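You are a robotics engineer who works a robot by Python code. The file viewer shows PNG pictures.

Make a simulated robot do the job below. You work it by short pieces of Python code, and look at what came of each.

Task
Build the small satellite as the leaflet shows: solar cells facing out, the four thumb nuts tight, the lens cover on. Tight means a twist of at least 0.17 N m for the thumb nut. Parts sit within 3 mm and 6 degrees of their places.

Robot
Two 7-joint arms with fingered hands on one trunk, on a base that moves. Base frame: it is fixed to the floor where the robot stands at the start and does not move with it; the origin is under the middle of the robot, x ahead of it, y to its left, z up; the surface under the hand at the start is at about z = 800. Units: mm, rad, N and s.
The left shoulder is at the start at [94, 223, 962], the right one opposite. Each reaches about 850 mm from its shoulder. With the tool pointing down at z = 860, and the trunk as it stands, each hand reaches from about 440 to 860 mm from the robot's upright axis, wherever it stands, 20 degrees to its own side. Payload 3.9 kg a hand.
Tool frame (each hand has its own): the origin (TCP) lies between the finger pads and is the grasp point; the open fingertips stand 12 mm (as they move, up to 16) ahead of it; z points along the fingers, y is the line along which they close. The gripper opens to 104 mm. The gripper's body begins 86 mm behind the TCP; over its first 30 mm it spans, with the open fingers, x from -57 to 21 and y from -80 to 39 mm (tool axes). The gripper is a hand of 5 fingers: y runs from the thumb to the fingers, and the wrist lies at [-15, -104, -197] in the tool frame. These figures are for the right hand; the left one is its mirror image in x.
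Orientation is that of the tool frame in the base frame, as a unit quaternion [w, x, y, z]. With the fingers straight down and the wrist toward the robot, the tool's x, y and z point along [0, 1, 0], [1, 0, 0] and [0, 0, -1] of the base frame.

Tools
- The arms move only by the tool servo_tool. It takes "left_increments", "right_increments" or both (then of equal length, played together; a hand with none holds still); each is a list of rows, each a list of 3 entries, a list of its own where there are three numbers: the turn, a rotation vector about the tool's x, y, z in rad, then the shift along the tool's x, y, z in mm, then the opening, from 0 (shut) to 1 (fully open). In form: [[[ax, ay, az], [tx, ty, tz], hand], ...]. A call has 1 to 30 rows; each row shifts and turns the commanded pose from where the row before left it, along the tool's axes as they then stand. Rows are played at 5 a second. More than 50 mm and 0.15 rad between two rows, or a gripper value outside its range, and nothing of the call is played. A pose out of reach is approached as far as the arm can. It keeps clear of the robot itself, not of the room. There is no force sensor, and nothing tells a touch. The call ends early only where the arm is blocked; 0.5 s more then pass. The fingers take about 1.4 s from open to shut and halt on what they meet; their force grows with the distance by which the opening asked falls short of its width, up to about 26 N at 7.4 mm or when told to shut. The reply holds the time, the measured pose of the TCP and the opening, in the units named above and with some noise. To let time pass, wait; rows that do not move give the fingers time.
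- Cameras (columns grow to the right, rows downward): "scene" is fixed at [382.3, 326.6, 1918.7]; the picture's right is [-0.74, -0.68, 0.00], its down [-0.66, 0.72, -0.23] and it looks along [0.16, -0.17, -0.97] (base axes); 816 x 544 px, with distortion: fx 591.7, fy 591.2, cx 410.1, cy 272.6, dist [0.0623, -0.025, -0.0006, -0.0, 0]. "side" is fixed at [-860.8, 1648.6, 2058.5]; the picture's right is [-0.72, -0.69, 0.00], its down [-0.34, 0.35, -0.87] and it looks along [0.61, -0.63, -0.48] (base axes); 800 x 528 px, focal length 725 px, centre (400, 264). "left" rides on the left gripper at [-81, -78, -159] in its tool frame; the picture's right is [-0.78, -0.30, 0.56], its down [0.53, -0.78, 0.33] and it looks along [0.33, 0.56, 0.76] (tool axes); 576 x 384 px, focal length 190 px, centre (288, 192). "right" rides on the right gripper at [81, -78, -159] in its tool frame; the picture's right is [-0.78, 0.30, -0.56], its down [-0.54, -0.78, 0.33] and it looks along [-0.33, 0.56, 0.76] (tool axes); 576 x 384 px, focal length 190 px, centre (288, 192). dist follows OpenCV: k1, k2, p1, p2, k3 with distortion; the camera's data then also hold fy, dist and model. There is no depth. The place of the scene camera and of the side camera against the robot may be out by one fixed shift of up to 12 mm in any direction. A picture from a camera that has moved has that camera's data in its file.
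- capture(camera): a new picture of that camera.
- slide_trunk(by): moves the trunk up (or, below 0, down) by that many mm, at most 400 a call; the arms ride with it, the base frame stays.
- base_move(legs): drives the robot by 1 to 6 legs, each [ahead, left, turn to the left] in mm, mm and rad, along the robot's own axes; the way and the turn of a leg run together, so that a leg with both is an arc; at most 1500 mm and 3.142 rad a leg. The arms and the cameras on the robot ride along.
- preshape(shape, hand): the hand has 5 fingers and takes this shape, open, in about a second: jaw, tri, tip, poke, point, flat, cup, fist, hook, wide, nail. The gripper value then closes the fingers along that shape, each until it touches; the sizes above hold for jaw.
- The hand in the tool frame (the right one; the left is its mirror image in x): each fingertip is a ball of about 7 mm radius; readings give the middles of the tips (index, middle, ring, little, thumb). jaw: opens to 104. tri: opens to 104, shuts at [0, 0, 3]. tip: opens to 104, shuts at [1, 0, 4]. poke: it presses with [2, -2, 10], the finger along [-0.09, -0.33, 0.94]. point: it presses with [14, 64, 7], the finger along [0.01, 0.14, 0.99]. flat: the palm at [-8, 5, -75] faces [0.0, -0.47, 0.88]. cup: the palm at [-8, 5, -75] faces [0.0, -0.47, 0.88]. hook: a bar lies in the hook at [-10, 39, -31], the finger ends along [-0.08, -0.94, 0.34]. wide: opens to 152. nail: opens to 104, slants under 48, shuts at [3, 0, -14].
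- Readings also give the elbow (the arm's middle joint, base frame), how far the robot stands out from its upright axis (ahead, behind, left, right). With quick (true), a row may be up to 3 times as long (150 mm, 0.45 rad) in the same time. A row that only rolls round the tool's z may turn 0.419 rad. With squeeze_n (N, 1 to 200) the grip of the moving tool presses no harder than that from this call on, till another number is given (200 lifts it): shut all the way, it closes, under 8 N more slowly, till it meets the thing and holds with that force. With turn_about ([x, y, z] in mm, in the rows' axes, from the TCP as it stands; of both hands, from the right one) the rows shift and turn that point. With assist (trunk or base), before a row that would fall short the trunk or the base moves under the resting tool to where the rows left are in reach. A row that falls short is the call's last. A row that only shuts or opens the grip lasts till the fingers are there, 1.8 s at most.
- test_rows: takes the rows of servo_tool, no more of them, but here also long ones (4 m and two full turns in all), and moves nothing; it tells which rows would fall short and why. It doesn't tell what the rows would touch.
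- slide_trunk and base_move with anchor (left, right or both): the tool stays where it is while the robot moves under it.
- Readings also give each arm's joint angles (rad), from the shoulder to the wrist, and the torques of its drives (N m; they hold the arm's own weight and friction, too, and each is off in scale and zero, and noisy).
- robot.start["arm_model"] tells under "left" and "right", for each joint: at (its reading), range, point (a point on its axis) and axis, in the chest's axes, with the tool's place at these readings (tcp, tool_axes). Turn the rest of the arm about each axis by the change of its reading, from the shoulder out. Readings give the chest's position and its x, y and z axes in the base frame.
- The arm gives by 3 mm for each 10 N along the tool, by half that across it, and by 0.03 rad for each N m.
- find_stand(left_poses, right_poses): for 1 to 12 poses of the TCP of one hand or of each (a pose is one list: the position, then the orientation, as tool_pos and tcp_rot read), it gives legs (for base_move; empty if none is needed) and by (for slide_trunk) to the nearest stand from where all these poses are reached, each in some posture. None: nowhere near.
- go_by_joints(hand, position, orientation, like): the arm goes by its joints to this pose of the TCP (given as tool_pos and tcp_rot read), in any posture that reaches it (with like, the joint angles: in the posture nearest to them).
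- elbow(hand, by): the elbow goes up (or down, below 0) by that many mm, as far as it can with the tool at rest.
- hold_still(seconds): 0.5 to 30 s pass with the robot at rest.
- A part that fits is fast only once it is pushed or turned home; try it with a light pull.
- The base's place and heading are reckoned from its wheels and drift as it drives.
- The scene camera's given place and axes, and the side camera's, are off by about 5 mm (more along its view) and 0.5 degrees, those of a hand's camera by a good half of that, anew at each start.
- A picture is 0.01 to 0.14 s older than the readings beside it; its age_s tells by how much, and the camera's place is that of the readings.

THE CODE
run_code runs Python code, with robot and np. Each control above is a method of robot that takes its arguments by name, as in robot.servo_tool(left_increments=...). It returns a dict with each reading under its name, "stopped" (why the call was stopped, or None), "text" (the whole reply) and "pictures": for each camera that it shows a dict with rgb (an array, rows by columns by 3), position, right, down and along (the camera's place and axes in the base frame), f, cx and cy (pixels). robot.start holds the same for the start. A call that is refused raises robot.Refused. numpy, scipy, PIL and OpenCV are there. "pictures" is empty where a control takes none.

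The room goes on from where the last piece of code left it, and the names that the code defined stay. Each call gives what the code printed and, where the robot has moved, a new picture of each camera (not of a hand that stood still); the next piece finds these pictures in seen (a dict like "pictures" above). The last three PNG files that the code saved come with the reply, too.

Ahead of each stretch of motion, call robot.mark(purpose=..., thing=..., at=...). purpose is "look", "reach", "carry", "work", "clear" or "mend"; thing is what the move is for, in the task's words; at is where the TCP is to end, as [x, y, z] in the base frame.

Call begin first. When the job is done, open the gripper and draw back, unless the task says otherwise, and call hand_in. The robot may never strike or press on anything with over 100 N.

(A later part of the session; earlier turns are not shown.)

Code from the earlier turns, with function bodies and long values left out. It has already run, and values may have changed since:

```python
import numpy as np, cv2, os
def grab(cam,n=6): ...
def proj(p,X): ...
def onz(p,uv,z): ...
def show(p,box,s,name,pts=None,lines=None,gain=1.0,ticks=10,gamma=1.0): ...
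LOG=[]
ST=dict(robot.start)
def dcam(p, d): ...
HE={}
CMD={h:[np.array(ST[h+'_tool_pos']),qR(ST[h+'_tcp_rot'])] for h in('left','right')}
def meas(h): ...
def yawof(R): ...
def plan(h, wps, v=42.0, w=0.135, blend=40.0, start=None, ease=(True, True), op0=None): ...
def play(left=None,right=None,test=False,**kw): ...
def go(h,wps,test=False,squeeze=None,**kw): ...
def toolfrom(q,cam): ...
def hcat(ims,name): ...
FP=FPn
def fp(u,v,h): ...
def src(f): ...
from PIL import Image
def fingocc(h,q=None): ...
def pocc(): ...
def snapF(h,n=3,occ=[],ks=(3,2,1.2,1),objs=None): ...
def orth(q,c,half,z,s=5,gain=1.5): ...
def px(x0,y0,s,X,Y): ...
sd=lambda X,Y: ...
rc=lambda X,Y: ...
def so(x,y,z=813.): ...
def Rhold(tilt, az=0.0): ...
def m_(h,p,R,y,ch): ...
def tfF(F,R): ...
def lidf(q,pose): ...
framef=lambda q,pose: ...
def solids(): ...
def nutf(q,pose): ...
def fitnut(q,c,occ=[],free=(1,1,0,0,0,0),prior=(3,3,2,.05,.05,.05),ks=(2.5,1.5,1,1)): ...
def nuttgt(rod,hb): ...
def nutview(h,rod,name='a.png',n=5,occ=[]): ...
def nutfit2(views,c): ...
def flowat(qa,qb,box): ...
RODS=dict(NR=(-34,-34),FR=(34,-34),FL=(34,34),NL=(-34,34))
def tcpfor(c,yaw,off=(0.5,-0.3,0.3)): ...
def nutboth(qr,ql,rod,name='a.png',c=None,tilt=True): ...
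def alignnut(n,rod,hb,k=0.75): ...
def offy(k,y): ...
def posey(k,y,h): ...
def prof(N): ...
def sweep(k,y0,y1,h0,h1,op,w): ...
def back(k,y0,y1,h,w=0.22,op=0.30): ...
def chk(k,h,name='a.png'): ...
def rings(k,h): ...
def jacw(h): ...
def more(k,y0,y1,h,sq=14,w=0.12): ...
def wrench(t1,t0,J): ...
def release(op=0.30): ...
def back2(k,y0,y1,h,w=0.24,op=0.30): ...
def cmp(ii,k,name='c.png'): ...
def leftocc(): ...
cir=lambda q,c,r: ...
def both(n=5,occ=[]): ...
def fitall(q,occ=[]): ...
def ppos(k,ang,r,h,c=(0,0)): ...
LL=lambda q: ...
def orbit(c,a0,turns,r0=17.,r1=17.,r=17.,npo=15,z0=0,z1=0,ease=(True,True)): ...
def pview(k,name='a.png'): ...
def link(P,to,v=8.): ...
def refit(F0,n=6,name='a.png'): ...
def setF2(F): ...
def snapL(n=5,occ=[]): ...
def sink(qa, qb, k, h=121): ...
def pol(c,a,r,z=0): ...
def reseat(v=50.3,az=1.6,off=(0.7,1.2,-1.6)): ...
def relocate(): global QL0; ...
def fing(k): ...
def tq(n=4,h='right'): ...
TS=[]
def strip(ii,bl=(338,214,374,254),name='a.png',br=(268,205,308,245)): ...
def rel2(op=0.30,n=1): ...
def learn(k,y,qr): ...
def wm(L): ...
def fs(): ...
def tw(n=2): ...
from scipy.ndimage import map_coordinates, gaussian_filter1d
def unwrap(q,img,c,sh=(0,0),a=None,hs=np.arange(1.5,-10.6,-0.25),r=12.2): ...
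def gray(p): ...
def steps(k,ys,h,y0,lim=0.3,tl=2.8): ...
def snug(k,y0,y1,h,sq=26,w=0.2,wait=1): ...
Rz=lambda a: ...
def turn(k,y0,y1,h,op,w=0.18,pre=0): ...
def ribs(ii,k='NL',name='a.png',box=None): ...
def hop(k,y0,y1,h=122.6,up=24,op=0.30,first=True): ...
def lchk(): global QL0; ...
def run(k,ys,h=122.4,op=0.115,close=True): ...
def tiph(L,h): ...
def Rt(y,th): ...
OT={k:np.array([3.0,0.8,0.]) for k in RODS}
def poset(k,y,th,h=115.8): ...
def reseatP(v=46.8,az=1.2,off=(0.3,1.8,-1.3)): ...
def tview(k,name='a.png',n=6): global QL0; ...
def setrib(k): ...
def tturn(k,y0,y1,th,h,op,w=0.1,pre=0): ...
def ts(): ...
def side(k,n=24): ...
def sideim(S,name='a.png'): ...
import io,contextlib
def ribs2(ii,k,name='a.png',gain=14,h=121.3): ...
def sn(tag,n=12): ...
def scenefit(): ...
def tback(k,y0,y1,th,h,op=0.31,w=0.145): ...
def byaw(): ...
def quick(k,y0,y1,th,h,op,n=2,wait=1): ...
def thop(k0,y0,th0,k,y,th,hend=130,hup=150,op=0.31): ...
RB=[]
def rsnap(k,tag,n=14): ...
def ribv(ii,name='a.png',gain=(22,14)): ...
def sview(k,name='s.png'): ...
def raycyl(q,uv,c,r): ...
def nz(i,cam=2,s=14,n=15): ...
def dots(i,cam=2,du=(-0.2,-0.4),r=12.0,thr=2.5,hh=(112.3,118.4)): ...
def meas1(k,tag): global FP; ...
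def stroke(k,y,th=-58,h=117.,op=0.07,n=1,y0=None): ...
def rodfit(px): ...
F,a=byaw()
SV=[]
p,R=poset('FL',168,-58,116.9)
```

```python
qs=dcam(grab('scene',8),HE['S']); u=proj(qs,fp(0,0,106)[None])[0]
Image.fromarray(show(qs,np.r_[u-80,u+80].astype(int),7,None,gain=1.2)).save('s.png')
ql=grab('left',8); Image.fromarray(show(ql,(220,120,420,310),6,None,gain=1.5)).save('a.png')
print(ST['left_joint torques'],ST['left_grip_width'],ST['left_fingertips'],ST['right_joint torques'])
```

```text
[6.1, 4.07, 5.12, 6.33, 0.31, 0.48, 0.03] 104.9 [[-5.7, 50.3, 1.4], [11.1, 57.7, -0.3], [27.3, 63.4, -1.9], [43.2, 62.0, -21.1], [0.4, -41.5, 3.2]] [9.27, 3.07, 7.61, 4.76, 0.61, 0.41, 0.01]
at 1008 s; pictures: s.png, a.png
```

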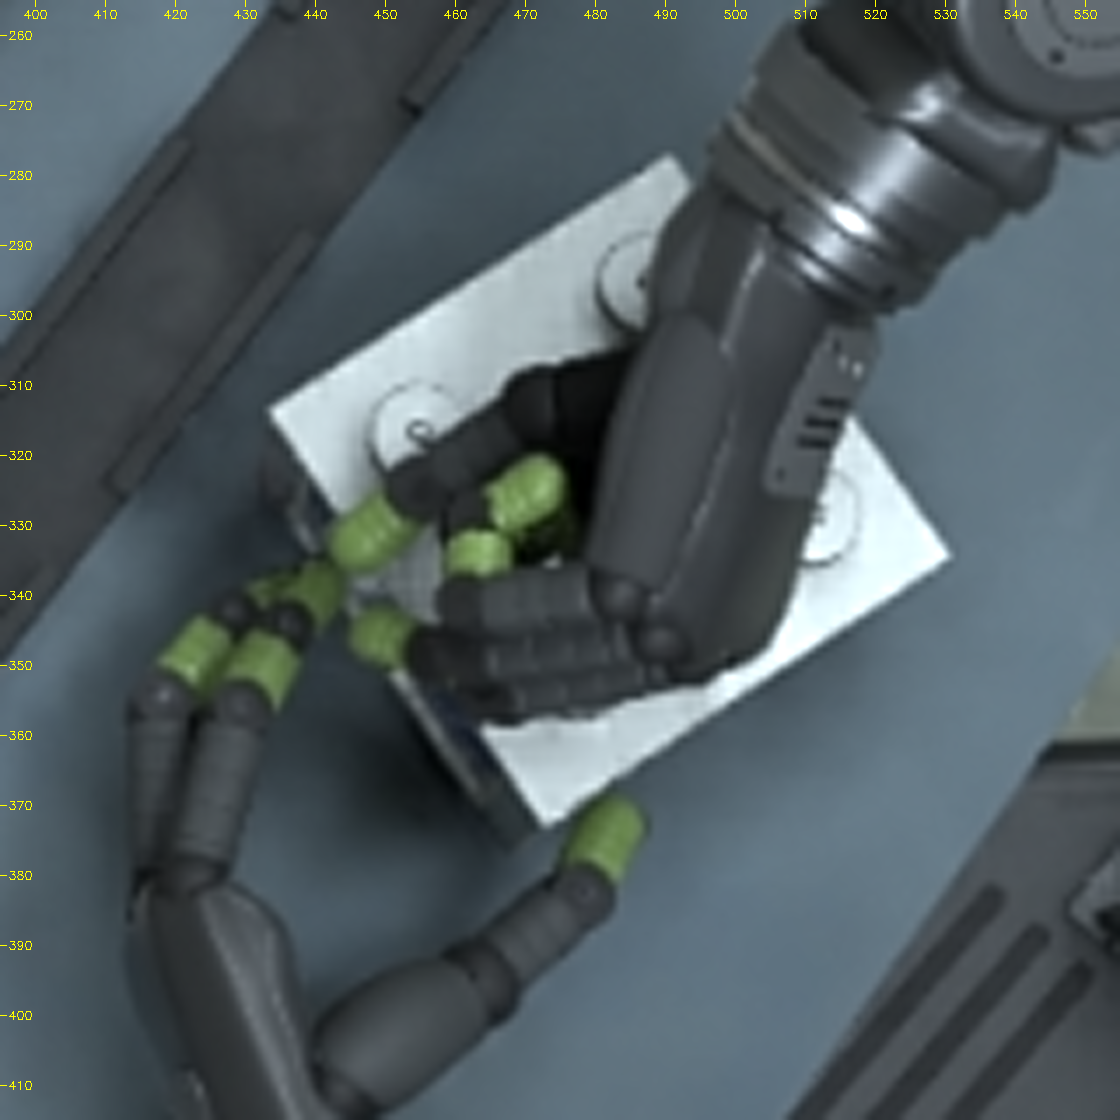

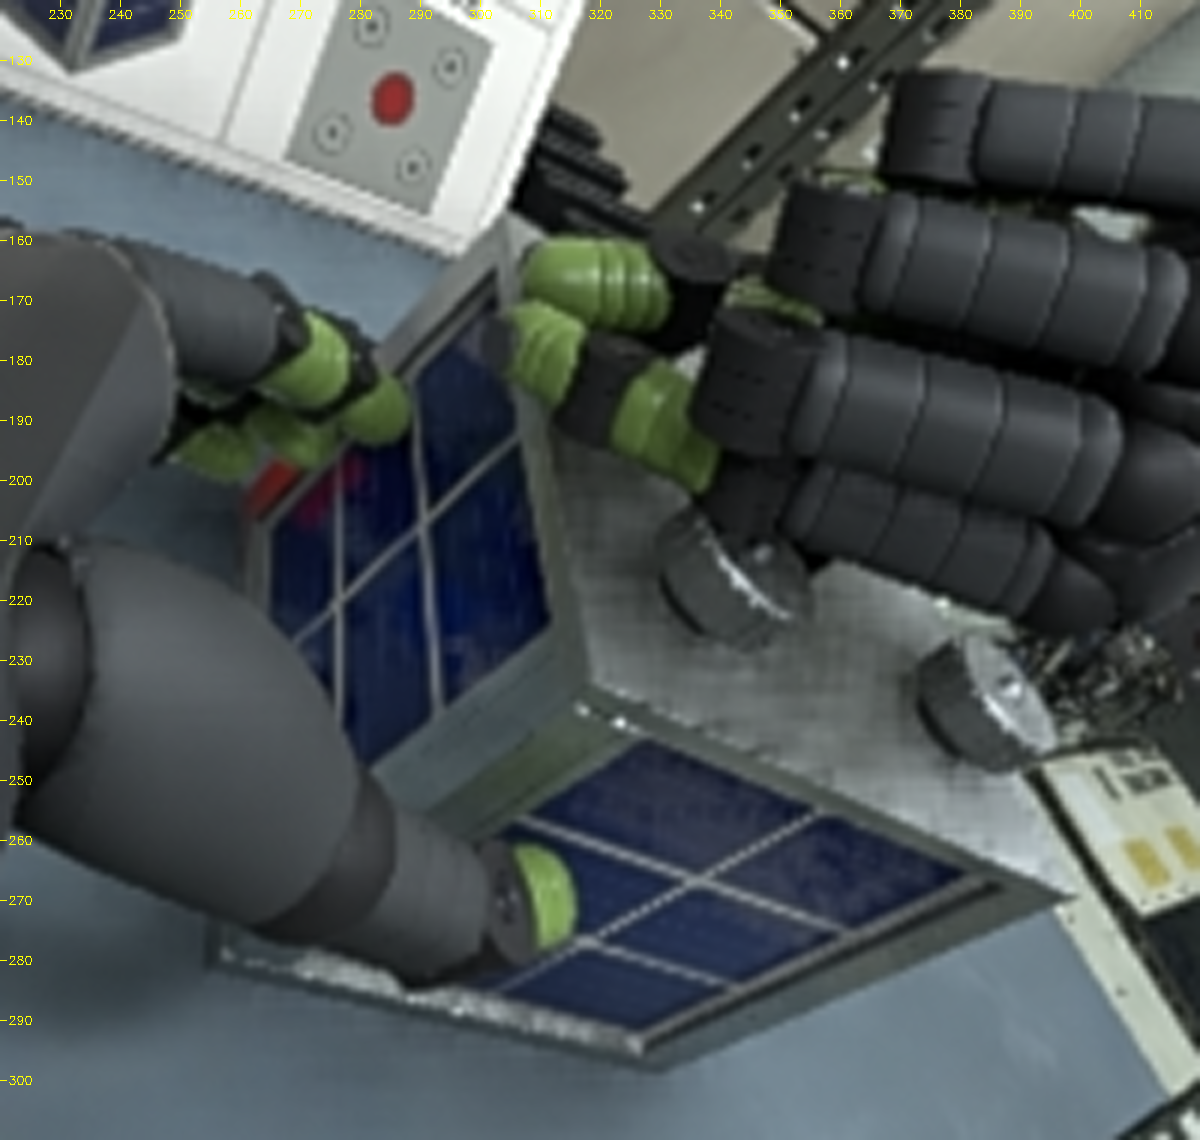

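```python
def dotsk(i,k,cam=2,**kw):
    old=RB[i]; RB[i]=(k,)+old[1:]
    try: return dots(i,cam,**kw)
    finally: RB[i]=old
for i in (9,10,11,12,14,15,16): dotsk(i,'FR',thr=4)
def unw(i,k,cam=2,a00=-85,gain=10,du=(-0.2,-0.4)):
    _,tag,qr,ql,F,st=RB[i]; q=RB[i][cam]; c=F[0]+F[1]@np.array([RODS[k][0]+du[0],RODS[k][1]+du[1],121.4]); d=np.array(q['position'])-c; a0=np.degrees(np.arctan2(d[1],d[0])); by=np.degrees(np.arctan2(F[1][1,0],F[1][0,0]))
    a=np.arange(-90,90.1,1); U,_=unwrap(q,gray(q),c,a=a+a00+by-a0,hs=np.arange(1.5,-11.1,-0.25),r=12.); Hh=U-gaussian_filter1d(U,7,axis=1)
    im=np.clip(128+Hh*gain,0,255).astype(np.uint8); im=cv2.resize(im,None,fx=6,fy=2.2,interpolation=cv2.INTER_CUBIC); im[:,::108]=200; cv2.putText(im,'%d %s %s %.0f'%(i,k,tag,a0),(5,100),0,0.6,255,2); return im
Image.fromarray(np.vstack([unw(i,'FR',gain=18 if i<9 else 9) for i in (0,3,5,7,8,9,10,11,12,14,15,16)])).save('a.png')
Image.fromarray(np.vstack([unw(i,'FL',3,130,14) for i in (0,3,7,9,10,11,12,14,15,16)])).save('b.png')
```

```text
9 open168 view -74 (off-view, phase, strength) [(-43, 7.7, 7), (-43, 8.1, 17), (-43, 8.4, 14), (-30, 2.5, 5), (-24, 9.3, 16), (-23, 9.5, 19), (-11, 3.5, 6), (-11, 3.7, 4), (-5, 9.5, 9), (-5, 10.1, 9), (-5, 10.3, 14), (7, 3.6, 5), (7, 3.7, 18), (25, 3.5, 8), (25, 3.7, 22), (40, 0.9, 25), (40, 1.0, 28)]
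10 c168 view -74 (off-view, phase, strength) [(-40, 10.0, 15), (-40, 10.5, 11), (-40, 10.9, 15), (-21, 11.2, 18), (-21, 11.5, 15), (-9, 5.3, 5), (-3, 11.1, 5), (-3, 11.3, 8), (9, 5.3, 9), (9, 5.5, 13), (26, 4.6, 8), (26, 4.8, 20), (42, 2.1, 5), (43, 3.6, 10), (45, 5.1, 38), (45, 5.3, 45)]
11 155 view -93 (off-view, phase, strength) [(-35, 15.1, 11), (-34, 15.3, 12), (-34, 15.5, 12), (-17, 15.2, 9), (1, 15.0, 4), (13, 8.8, 17), (13, 8.9, 10), (13, 8.9, 18), (20, 15.5, 5), (31, 8.8, 10), (31, 8.8, 14), (31, 8.8, 19)]
12 143 view -112 (off-view, phase, strength) [(-36, 13.6, 6), (-17, 13.7, 11), (0, 13.3, 5), (0, 13.3, 6), (12, 7.0, 8), (12, 7.0, 19), (18, 13.4, 7), (18, 13.5, 6), (18, 13.5, 9), (29, 6.2, 32), (30, 7.4, 23), (30, 7.5, 12), (37, 13.9, 6), (37, 14.0, 5)]
14 o168 view -74 (off-view, phase, strength) [(-35, 15.0, 13), (-17, 14.3, 5), (-17, 14.6, 22), (-17, 14.8, 19), (1, 14.4, 5), (1, 14.6, 5), (13, 8.4, 19), (13, 8.6, 12), (31, 8.0, 15)]
15 c168 view -74 (off-view, phase, strength) [(-36, 13.6, 12), (-36, 14.0, 16), (-35, 14.4, 14), (-18, 14.0, 8), (-17, 14.4, 6), (-17, 14.6, 21), (-6, 8.1, 5), (0, 13.6, 7), (0, 14.1, 4), (1, 14.7, 15), (7, 2.4, 6), (12, 8.2, 9), (16, 11.8, 4), (18, 14.3, 5), (30, 7.8, 13), (30, 8.0, 26), (31, 8.7, 22)]
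16 155 view -93 (off-view, phase, strength) [(-35, 14.3, 8), (-34, 15.6, 17), (-17, 14.8, 13), (1, 15.1, 4), (13, 8.4, 15), (13, 8.5, 10), (13, 8.5, 17), (31, 8.3, 15), (31, 8.3, 15), (31, 8.4, 8)]
at 1008 s; pictures: a.png, b.png
```

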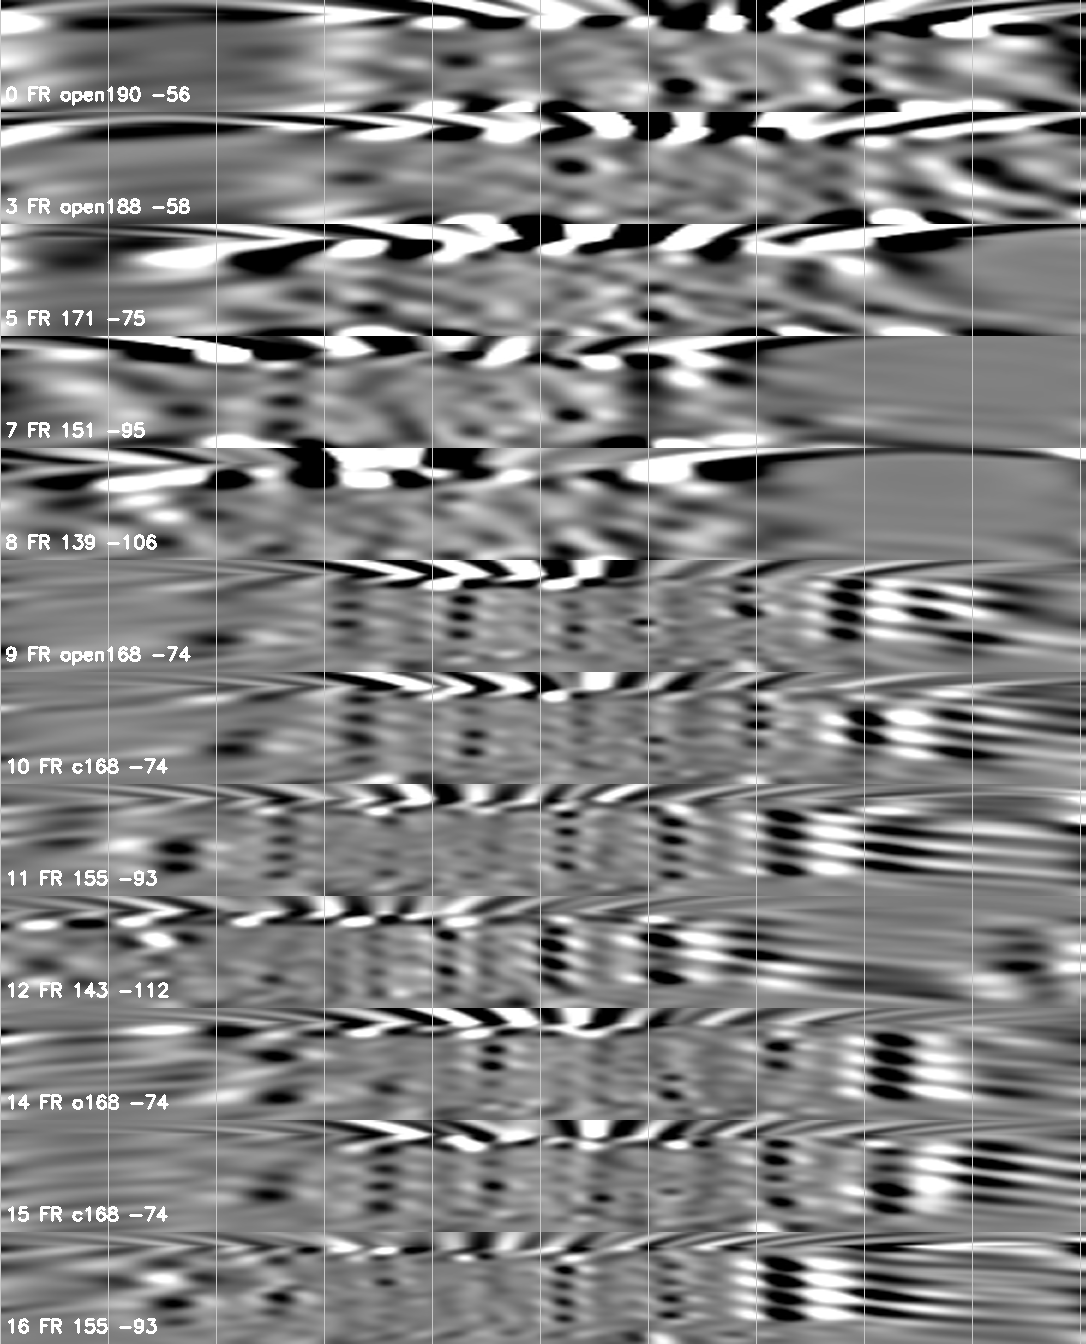

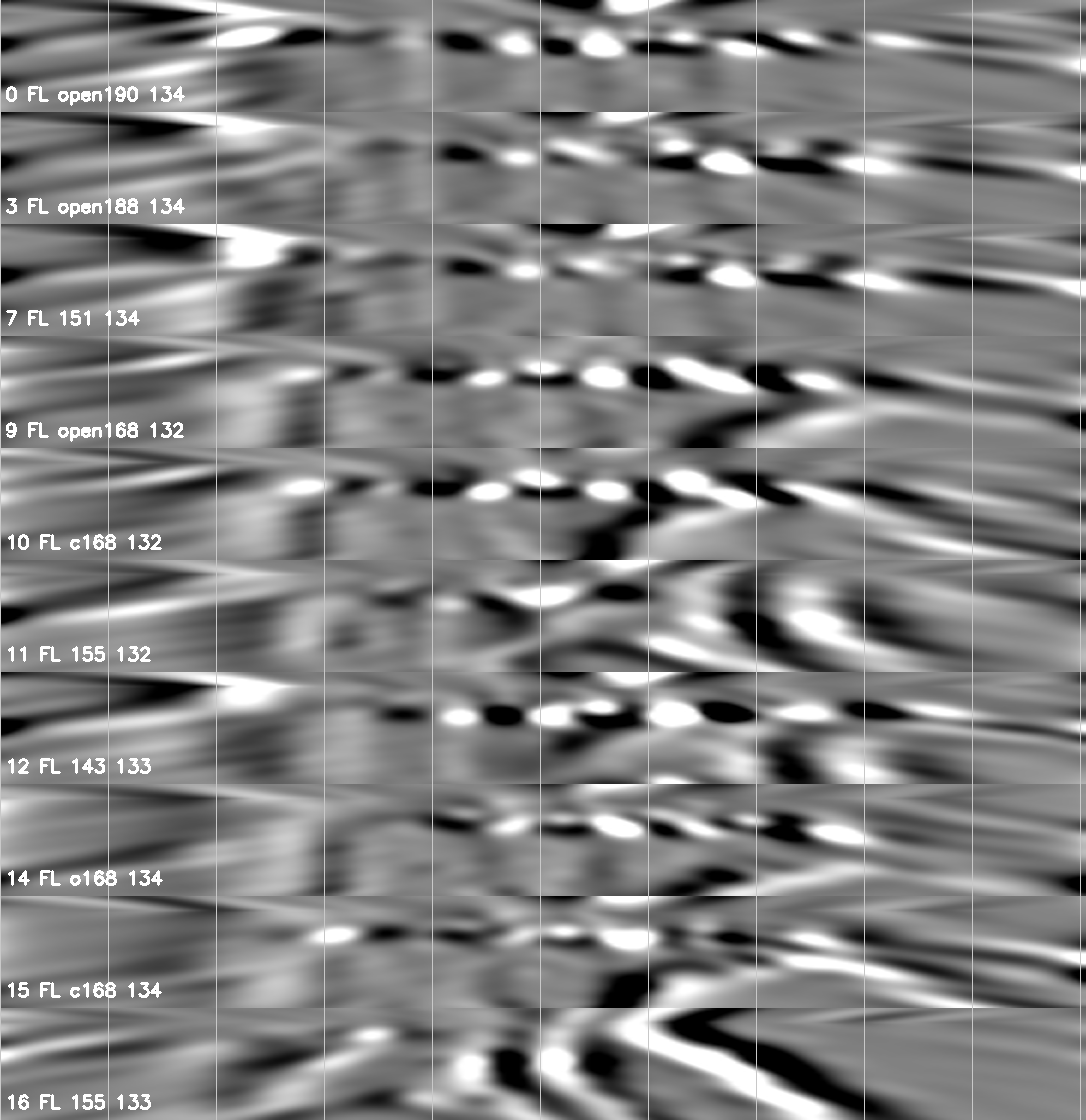

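```python
def cornerfit(px):
    qs=dcam(grab('scene',8),HE['S']); A=np.array([np.array(RODS[k])/34*60 for k in px]); B=np.array([np.array(onz(qs,np.array([px[k]],float),799.8+106.1)).reshape(-1)[:2] for k in px])
    a,b=A-A.mean(0),B-B.mean(0); t=np.arctan2((a[:,0]*b[:,1]-a[:,1]*b[:,0]).sum(),(a*b).sum()); R=Rz(np.degrees(t)); c=B.mean(0)-R[:2,:2]@A.mean(0)
    print('corners ->',c.round(1),'%.2f'%np.degrees(t),(B-(A@R[:2,:2].T+c)).round(1).tolist()); return (np.r_[c,FP[0][2]],R)
FPprev=(FP[0].copy(),FP[1].copy())
setF2(cornerfit({'FL':(433.3,313.7),'FR':(490.5,277),'NR':(530.7,334.5),'NL':(472.5,373.3)}))
F,a=byaw(); setF2((F[0]+[0.08,0.2,0],F[1]))
for h,off in(('right',(3,-1,0)),('left',(1,0,-3))):
    p,R=meas(h); print(h,[(((p+off+R@np.array(t))-FP[0])@FP[1]).round(1).tolist() for t in ST[h+'_fingertips']])
for k in RODS: print(k,fp(*RODS[k],116).round(1),(FPprev[0]+FPprev[1]@np.r_[RODS[k],116]).round(1))
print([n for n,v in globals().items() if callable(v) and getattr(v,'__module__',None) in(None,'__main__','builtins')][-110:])
```

```text
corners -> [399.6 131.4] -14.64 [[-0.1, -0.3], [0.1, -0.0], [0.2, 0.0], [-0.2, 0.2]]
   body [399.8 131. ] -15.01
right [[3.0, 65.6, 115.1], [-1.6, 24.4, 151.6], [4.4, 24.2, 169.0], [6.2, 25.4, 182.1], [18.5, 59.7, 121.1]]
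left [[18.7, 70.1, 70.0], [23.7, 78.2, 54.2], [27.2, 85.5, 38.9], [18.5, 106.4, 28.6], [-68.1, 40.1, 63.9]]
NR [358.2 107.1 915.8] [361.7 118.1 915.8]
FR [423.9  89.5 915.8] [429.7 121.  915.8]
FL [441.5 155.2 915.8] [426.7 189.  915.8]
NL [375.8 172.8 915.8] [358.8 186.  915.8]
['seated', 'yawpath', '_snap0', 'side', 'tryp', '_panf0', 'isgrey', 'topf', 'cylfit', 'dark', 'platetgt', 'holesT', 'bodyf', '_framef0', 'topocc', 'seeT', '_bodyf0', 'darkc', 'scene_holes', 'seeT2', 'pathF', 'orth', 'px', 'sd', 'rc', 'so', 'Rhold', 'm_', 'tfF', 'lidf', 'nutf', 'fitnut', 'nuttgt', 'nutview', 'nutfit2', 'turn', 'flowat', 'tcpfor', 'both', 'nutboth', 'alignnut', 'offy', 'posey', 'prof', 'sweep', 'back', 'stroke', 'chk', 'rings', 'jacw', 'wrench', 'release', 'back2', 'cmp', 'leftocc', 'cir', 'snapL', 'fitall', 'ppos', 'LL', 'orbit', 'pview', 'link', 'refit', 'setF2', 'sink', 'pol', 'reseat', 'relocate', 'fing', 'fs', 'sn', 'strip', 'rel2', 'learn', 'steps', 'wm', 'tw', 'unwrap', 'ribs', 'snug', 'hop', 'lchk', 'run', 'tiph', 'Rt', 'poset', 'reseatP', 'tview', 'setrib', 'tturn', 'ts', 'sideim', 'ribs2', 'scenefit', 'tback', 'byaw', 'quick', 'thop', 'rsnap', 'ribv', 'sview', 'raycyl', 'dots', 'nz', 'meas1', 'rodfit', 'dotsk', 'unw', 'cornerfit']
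at 1008 s; pictures: none, as the robot has not moved
```

```python
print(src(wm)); print(len(TS),len(LOG))
for i,t in enumerate(TS):
    st=t[3]; p=np.array(st['right_tool_pos']) if 'right_tool_pos' in st else None
    if i==0: print(list(st.keys()))
    T=np.array(st['right_fingertips'])
    print(i,t[0],st.get('time'),np.round(p,0).tolist() if p is not None else '', 'tw %.3f'%wm(st)[0],'g',st['right_grip_width'],'th',T[4].tolist())
```

```text
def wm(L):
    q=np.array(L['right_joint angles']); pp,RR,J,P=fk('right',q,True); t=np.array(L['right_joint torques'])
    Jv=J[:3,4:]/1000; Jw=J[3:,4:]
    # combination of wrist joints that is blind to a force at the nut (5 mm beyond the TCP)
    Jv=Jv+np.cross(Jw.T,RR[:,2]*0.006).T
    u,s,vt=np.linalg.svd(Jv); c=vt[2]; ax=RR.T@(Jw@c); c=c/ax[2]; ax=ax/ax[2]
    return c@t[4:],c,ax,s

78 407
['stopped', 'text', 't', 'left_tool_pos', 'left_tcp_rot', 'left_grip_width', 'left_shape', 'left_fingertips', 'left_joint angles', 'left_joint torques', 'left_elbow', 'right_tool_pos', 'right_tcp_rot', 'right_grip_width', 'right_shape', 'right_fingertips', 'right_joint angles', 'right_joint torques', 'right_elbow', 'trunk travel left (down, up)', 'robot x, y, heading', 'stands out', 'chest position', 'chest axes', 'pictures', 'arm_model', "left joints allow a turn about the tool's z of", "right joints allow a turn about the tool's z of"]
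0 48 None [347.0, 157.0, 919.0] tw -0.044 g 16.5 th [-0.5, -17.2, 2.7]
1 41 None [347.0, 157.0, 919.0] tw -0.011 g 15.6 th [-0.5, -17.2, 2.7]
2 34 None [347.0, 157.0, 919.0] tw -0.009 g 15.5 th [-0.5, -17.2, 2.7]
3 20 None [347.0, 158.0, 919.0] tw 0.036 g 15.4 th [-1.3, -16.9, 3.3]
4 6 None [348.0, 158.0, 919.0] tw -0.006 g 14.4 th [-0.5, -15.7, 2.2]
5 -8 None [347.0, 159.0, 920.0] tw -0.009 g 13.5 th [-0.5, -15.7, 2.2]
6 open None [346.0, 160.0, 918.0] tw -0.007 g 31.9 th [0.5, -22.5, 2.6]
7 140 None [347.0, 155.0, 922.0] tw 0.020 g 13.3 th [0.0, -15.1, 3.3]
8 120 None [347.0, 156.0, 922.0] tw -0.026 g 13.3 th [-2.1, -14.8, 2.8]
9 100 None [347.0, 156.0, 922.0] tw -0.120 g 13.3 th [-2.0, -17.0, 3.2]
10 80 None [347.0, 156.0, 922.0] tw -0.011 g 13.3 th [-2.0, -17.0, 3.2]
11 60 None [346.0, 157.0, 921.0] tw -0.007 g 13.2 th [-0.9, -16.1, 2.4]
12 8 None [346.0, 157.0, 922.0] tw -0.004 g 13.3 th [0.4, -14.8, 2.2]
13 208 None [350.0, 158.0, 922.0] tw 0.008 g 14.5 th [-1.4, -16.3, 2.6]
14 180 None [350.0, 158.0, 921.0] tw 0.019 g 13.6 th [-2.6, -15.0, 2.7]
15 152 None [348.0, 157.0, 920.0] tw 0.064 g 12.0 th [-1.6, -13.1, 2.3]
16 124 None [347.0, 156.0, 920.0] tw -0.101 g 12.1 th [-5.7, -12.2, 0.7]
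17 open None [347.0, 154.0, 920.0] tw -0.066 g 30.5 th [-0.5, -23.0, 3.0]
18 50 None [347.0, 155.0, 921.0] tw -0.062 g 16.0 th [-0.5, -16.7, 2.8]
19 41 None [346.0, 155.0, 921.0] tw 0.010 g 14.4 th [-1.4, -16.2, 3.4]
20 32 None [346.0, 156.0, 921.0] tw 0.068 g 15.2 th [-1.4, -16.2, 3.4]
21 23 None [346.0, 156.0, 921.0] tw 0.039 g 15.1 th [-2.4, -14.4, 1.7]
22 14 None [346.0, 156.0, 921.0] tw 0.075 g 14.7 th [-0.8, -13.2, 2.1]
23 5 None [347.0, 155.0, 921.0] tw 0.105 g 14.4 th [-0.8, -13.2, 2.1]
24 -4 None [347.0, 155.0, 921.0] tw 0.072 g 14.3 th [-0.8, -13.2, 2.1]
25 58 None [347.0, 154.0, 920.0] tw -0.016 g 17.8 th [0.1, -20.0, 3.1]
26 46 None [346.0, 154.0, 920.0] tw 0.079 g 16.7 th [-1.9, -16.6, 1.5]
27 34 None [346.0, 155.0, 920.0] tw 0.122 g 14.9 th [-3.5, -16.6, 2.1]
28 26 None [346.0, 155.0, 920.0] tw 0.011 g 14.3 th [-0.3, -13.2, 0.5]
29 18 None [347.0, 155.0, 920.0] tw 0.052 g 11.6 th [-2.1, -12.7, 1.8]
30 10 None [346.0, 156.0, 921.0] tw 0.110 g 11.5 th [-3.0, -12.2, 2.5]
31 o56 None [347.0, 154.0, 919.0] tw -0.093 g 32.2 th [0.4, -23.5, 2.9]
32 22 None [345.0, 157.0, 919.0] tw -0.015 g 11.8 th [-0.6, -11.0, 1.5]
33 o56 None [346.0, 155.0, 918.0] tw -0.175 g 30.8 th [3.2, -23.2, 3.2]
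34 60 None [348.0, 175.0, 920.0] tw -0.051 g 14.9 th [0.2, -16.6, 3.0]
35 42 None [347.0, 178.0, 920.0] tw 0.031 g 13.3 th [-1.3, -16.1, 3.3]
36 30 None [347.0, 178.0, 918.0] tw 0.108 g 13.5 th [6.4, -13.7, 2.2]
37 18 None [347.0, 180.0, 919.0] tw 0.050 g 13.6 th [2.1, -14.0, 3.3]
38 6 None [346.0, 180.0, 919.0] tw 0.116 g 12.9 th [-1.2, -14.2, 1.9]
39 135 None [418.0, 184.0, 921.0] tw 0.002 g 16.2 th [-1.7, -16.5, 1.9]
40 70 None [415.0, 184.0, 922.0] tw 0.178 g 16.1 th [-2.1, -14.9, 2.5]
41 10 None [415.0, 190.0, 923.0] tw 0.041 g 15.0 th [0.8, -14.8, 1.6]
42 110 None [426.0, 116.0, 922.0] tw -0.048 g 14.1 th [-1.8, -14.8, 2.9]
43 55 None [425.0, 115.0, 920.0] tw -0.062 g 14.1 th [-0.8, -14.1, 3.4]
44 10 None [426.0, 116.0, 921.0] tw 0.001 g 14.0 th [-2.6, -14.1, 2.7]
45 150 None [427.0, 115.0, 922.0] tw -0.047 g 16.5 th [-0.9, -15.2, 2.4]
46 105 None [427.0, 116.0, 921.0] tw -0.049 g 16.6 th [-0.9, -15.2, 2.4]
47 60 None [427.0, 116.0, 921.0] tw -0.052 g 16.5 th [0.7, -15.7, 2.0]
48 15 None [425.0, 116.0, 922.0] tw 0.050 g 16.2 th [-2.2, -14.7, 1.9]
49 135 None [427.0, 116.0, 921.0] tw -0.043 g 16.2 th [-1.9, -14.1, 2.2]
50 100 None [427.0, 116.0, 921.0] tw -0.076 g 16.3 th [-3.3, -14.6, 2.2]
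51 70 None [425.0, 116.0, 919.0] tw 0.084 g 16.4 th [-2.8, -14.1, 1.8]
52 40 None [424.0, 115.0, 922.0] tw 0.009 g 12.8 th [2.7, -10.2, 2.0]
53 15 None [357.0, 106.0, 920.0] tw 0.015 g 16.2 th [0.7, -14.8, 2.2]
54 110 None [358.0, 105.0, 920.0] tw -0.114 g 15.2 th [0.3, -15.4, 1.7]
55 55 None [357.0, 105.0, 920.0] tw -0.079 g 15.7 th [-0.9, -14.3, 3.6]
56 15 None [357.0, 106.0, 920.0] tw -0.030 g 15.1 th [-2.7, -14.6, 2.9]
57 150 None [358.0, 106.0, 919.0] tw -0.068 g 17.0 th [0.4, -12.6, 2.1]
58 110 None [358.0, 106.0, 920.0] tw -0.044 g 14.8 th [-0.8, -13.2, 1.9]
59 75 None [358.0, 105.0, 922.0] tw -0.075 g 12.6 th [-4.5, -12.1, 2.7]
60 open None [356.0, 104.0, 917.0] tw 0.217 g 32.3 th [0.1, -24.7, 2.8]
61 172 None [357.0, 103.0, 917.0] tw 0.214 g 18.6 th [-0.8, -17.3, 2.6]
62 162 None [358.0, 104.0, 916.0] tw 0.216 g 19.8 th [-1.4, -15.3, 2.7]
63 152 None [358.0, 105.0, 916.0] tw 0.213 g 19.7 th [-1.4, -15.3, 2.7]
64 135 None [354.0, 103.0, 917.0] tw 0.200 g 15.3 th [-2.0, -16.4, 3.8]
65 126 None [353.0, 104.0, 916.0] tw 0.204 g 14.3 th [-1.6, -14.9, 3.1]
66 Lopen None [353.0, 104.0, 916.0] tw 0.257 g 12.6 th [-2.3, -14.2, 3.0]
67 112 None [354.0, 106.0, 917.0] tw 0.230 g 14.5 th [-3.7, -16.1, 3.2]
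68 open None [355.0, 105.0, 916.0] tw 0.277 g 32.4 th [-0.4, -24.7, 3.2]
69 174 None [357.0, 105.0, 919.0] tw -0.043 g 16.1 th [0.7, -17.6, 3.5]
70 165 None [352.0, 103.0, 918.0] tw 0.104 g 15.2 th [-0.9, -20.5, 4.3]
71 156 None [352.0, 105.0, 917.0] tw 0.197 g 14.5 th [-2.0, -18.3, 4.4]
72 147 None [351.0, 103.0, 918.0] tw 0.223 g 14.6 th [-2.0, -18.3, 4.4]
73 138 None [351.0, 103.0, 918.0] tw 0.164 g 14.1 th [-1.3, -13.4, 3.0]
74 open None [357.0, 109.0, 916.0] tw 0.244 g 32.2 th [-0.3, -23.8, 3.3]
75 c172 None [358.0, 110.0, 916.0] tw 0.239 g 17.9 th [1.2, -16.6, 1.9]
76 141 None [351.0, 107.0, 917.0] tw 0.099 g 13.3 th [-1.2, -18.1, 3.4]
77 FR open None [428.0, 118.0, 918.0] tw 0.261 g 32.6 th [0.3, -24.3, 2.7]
at 1008 s; pictures: none, as the robot has not moved
```

```python
robot.mark(purpose='mend',thing='satellite',at=poset('FL',150,-58,117)[0].round().tolist())
p0,R0=CMD['left']; PL=[(p0,R0,0.9)]+plan('left',[(p0+[0,40,6],R0,0.9,12)],op0=0.9)
p0,R0=CMD['right']; OT['FL']=np.array([3.0,-1.2,0.]); PIN=np.array([0,0,3.5])
pe,Re=poset('FL',150,-58,130); p2=poset('FL',150,-58,147)[0]
PR=plan('right',[(p0+[0,0,28],R0,0.07,14),(p2,Re,0.31,16),(pe,Re,0.31,9)],blend=10,w=0.14)
for p,R,o in PR: print(((p+R@PIN+OT['FL']-FP[0])@FP[1]).round(1),round(yawof(R),1),round(o,2))
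play(left=PL,right=PR,squeeze_n=26)
F,a=byaw(); setF2((F[0]+[0.08,0.2,0],F[1])); qr,ql=tview('FL')
```

```text
[ 10.9  63.8 120.3] 143.0 0.07
[ 10.9  63.8 131.6] 143.0 0.07
[ 13.2  60.8 143. ] 143.4 0.09
[ 21.6  50.  145.5] 146.2 0.18
[ 30.1  39.  146.2] 148.9 0.27
[ 34.   34.1 139.9] 150.0 0.31
[ 34.   34.  132.6] 150.0 0.31
[ 34.  34. 130.] 150.0 0.31
t 1010.8 left pos [387.2 235.7 873.4] yaw 4.2 err [-0.8  0.7 -3. ] rot [ 2.  1. -0.] grip 137.0 q [-0.16  0.7  -0.53  1.84  2.22 -0.24 -0.36]
t 1010.8 right pos [437.3 152.6 930.2] yaw 149.6 err [ 0.3 -1.2 -1.5] rot [-0. -4. -7.] grip 32.2 q [ 0.72  0.64 -1.06  1.68  1.96 -0.97 -2.46]
   body [399.8 131. ] -14.98
camfit R edges 270 0.27 holes 0 moved [-0.05 -1.41  1.54]
right seen [438.9 152.1 931.1] yaw 149.39 minus cmd [ 1.9 -1.7 -0.6] [ -5.9  -5.2 -10.7]
camfit L edges 77 0.12 holes 0 moved [-0.22  0.07  1.26]
left seen [391.1 196.8 867.2] yaw 4.82 minus cmd [  3.1 -38.3  -9.2] [ 2.8 -3.3 10.1]
tips rel nut [[-21.5, 5.9, 129.0], [22.8, -7.0, 129.6]] nut in tool [11.2 -0.1 11.1]
at 1011 s; pictures: scene, right, left, side, a.png
```

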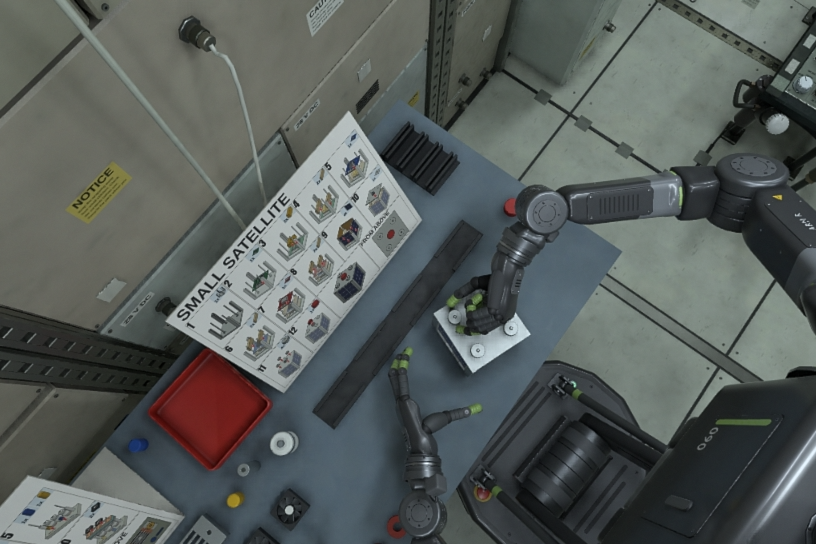

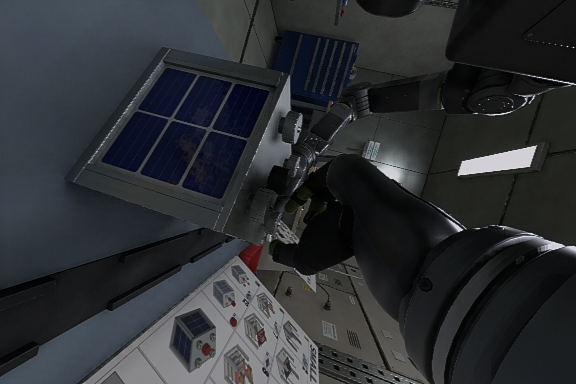

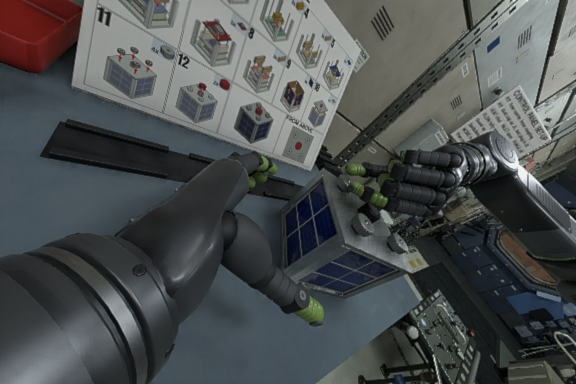

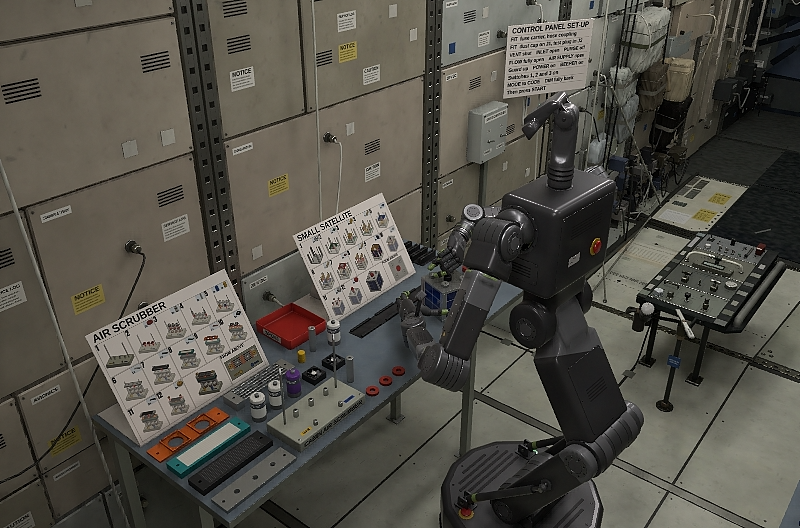

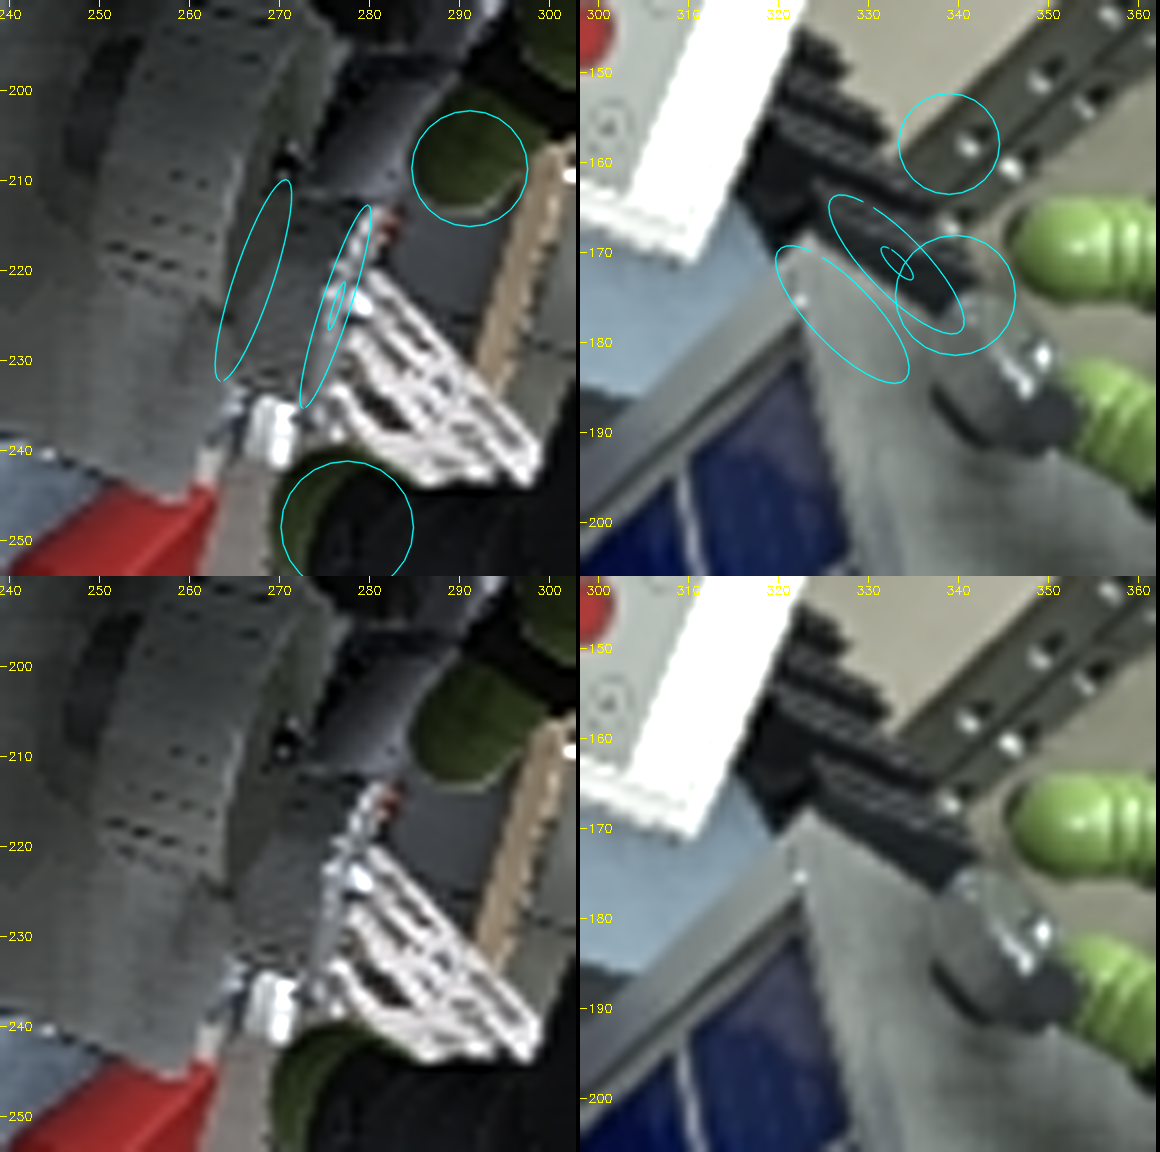

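```python
QL0=snapF('left',6,ks=(5,4,3,2,1.2,1))
OT['FL']=np.array([2.2,-1.8,-0.2]); PIN=np.array([0,0,3.3])
go('right',[(*poset('FL',150,-58,116.9),0.31,6)],w=0.1)
_rs=rsnap
def rsnap(k,tag,n=14):
    with contextlib.redirect_stdout(io.StringIO()):
        qr=snapF('right',n,leftocc(),ks=(4,3,2,1.2,1)); ql=snapF('left',n,fingocc('right',qr),ks=(4,3,2,1.2,1))
    RB.append((k,tag,qr,ql,FP,dict(ST)))
    p,R=toolfrom(qr,'R'); T=np.array(ST['right_fingertips']); c=fp(RODS[k][0]-0.6,RODS[k][1]-0.4,116.3); x=(c-p)@R; f=R[:,2]*[1,1,0]; f/=np.linalg.norm(f)
    print(len(RB)-1,tag,'nut in tool',x.round(1),'s %.1f'%((c-p-R@[0.5,0,3.1])@f),'tips h',[float((p+R@T[i]-FP[0])[2].round(1)) for i in(0,4)],'yaw %.1f'%yawof(R),'seen-cmd',(p-CMD['right'][0]).round(1))
SV=[]; meas1('FL','o150')
```

```text
camfit L edges 208 0.14 holes 0 moved [0.9  1.24 0.64]
left seen [388.4 237.6 873.4] yaw 4.12 minus cmd [ 0.5  2.6 -3. ] [-2.4  8.5 -2.2]
t 1011.9 right pos [440.8 153.8 917.8] yaw 149.6 err [ 2.9 -0.8 -0.9] rot [-0. -4. -7.] grip 32.2 q [ 0.71  0.63 -1.06  1.65  1.96 -0.98 -2.5 ]
  tw 0.172 t [9.95, 3.45, 8.37, 4.52, 1.04, 0.2, 0.0] tips [[0.0, 22.1, 4.0], [0.0, -24.0, 3.4]] grip 32.2 L [0.19, -0.22, -0.12]
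   body [399.8 131. ] -15.00
18 o150 nut in tool [1.8 0.9 3.2] s -0.6 tips h [117.2, 118.1] yaw 148.9 seen-cmd [ 2.8 -1.6  0.7]
18 o150 view -97 (off-view, phase, strength) [(-38, 5.9, 6), (-11, 15.3, 5), (11, 0.9, 7), (29, 1.3, 9), (29, 1.4, 17), (38, 10.1, 15)]
18 o150 view 124 (off-view, phase, strength) [(3, 15.9, 15)]
at 1012 s; pictures: scene, right, side, s_.png
```

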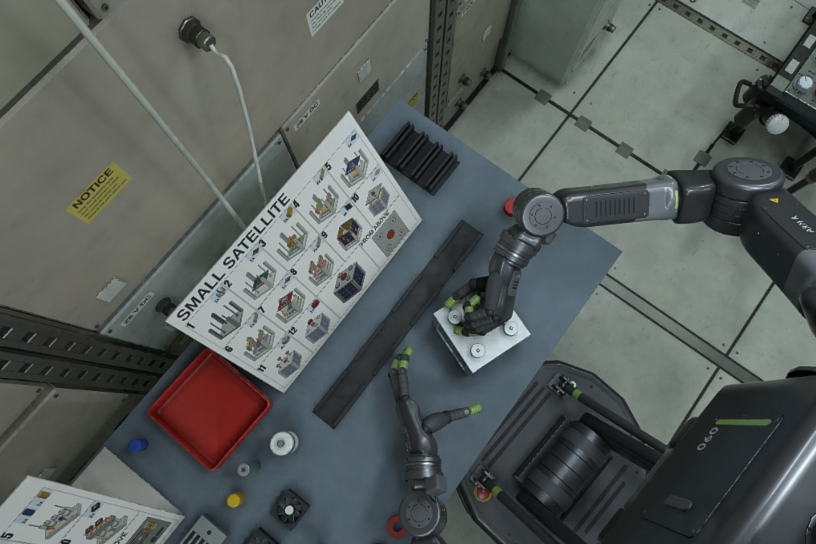

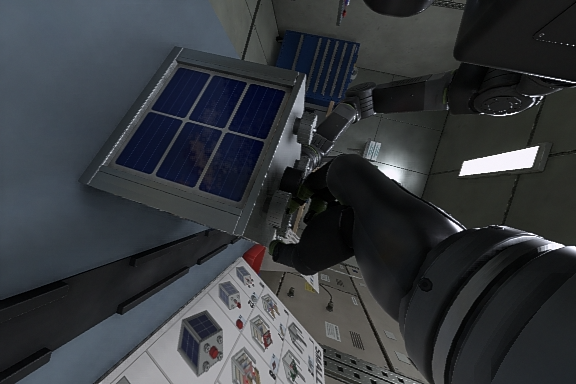

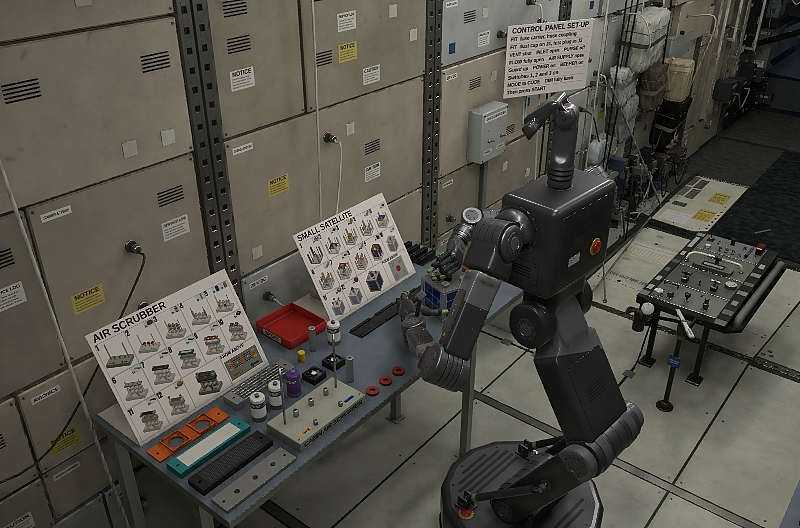

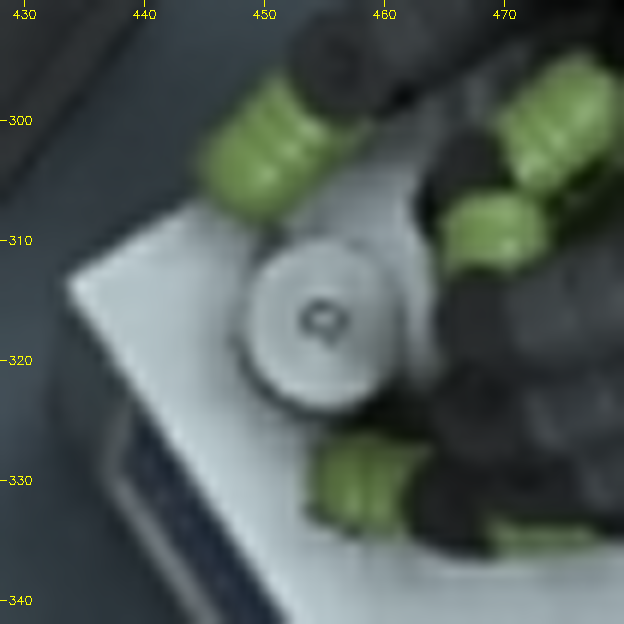

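```python
from scipy.optimize import minimize_scalar
def dragsim(F,k,d,n=20):
    c=F[0][:2].copy(); a=np.arctan2(F[1][1,0],F[1][0,0]); out=[]
    for i in range(n):
        R=np.array([[np.cos(a),-np.sin(a)],[np.sin(a),np.cos(a)]]); r=R@np.array(RODS[k],float); C=np.array([[60,60],[60,-60],[-60,60],[-60,-60.]])@R.T-r; v=np.array(d)/n
        w=minimize_scalar(lambda w:np.linalg.norm(v+w*np.c_[-C[:,1],C[:,0]],axis=1).sum(),bounds=(-.05,.05),method='bounded',options={'xatol':1e-7}).x
        nut=c+r+v; a+=w; R=np.array([[np.cos(a),-np.sin(a)],[np.sin(a),np.cos(a)]]); c=nut-R@np.array(RODS[k],float); out.append((c.copy(),np.degrees(a)))
    return out
for d in((-22,30),(-28,32),(-32,30),(-34,36)):
    o=dragsim(FP,'FL',d); print(d,o[-1][0].round(1),round(o[-1][1],1))
OT['FL']=np.array([2.8,-1.6,0.6]); PIN=np.array([0,0,3.5])
p,R=poset('FL',150,-58,116.8)
play(right=[(p,R,0.25),(p,R,0.09),(p,R,0.09)],squeeze_n=26); meas1('FL','c150')
```

```text
(-22, 30) [385.6 151.1] 0.2
(-28, 32) [380.8 151.9] 2.2
(-32, 30) [376.7 150.1] 1.9
(-34, 36) [376.4 154.5] 4.8
t 1013.6 right pos [440.6 153.5 917.5] yaw 149.6 err [ 3.4 -0.7 -0.4] rot [-0. -4. -7.] grip 14.1 q [ 0.7   0.63 -1.06  1.65  1.96 -0.98 -2.5 ]
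  tw 0.238 t [10.34, 3.28, 7.57, 5.18, 1.1, 0.18, 0.06] tips [[1.4, 13.0, 2.7], [-0.8, -14.1, 2.9]] grip 14.1 L [0.19, -0.2, -0.14]
   body [399.8 131. ] -15.01
19 c150 nut in tool [0.6 1.  3.6] s 0.4 tips h [115.9, 118.0] yaw 148.9 seen-cmd [ 3.  -2.1  0.7]
19 c150 view -97 (off-view, phase, strength) [(-37, 7.4, 9), (-25, 1.3, 8), (-15, 10.5, 14), (-14, 12.2, 3), (18, 8.1, 8)]
19 c150 view 124 (off-view, phase, strength) [(-15, 16.3, 7)]
at 1014 s; pictures: scene, right, side, s_.png
```

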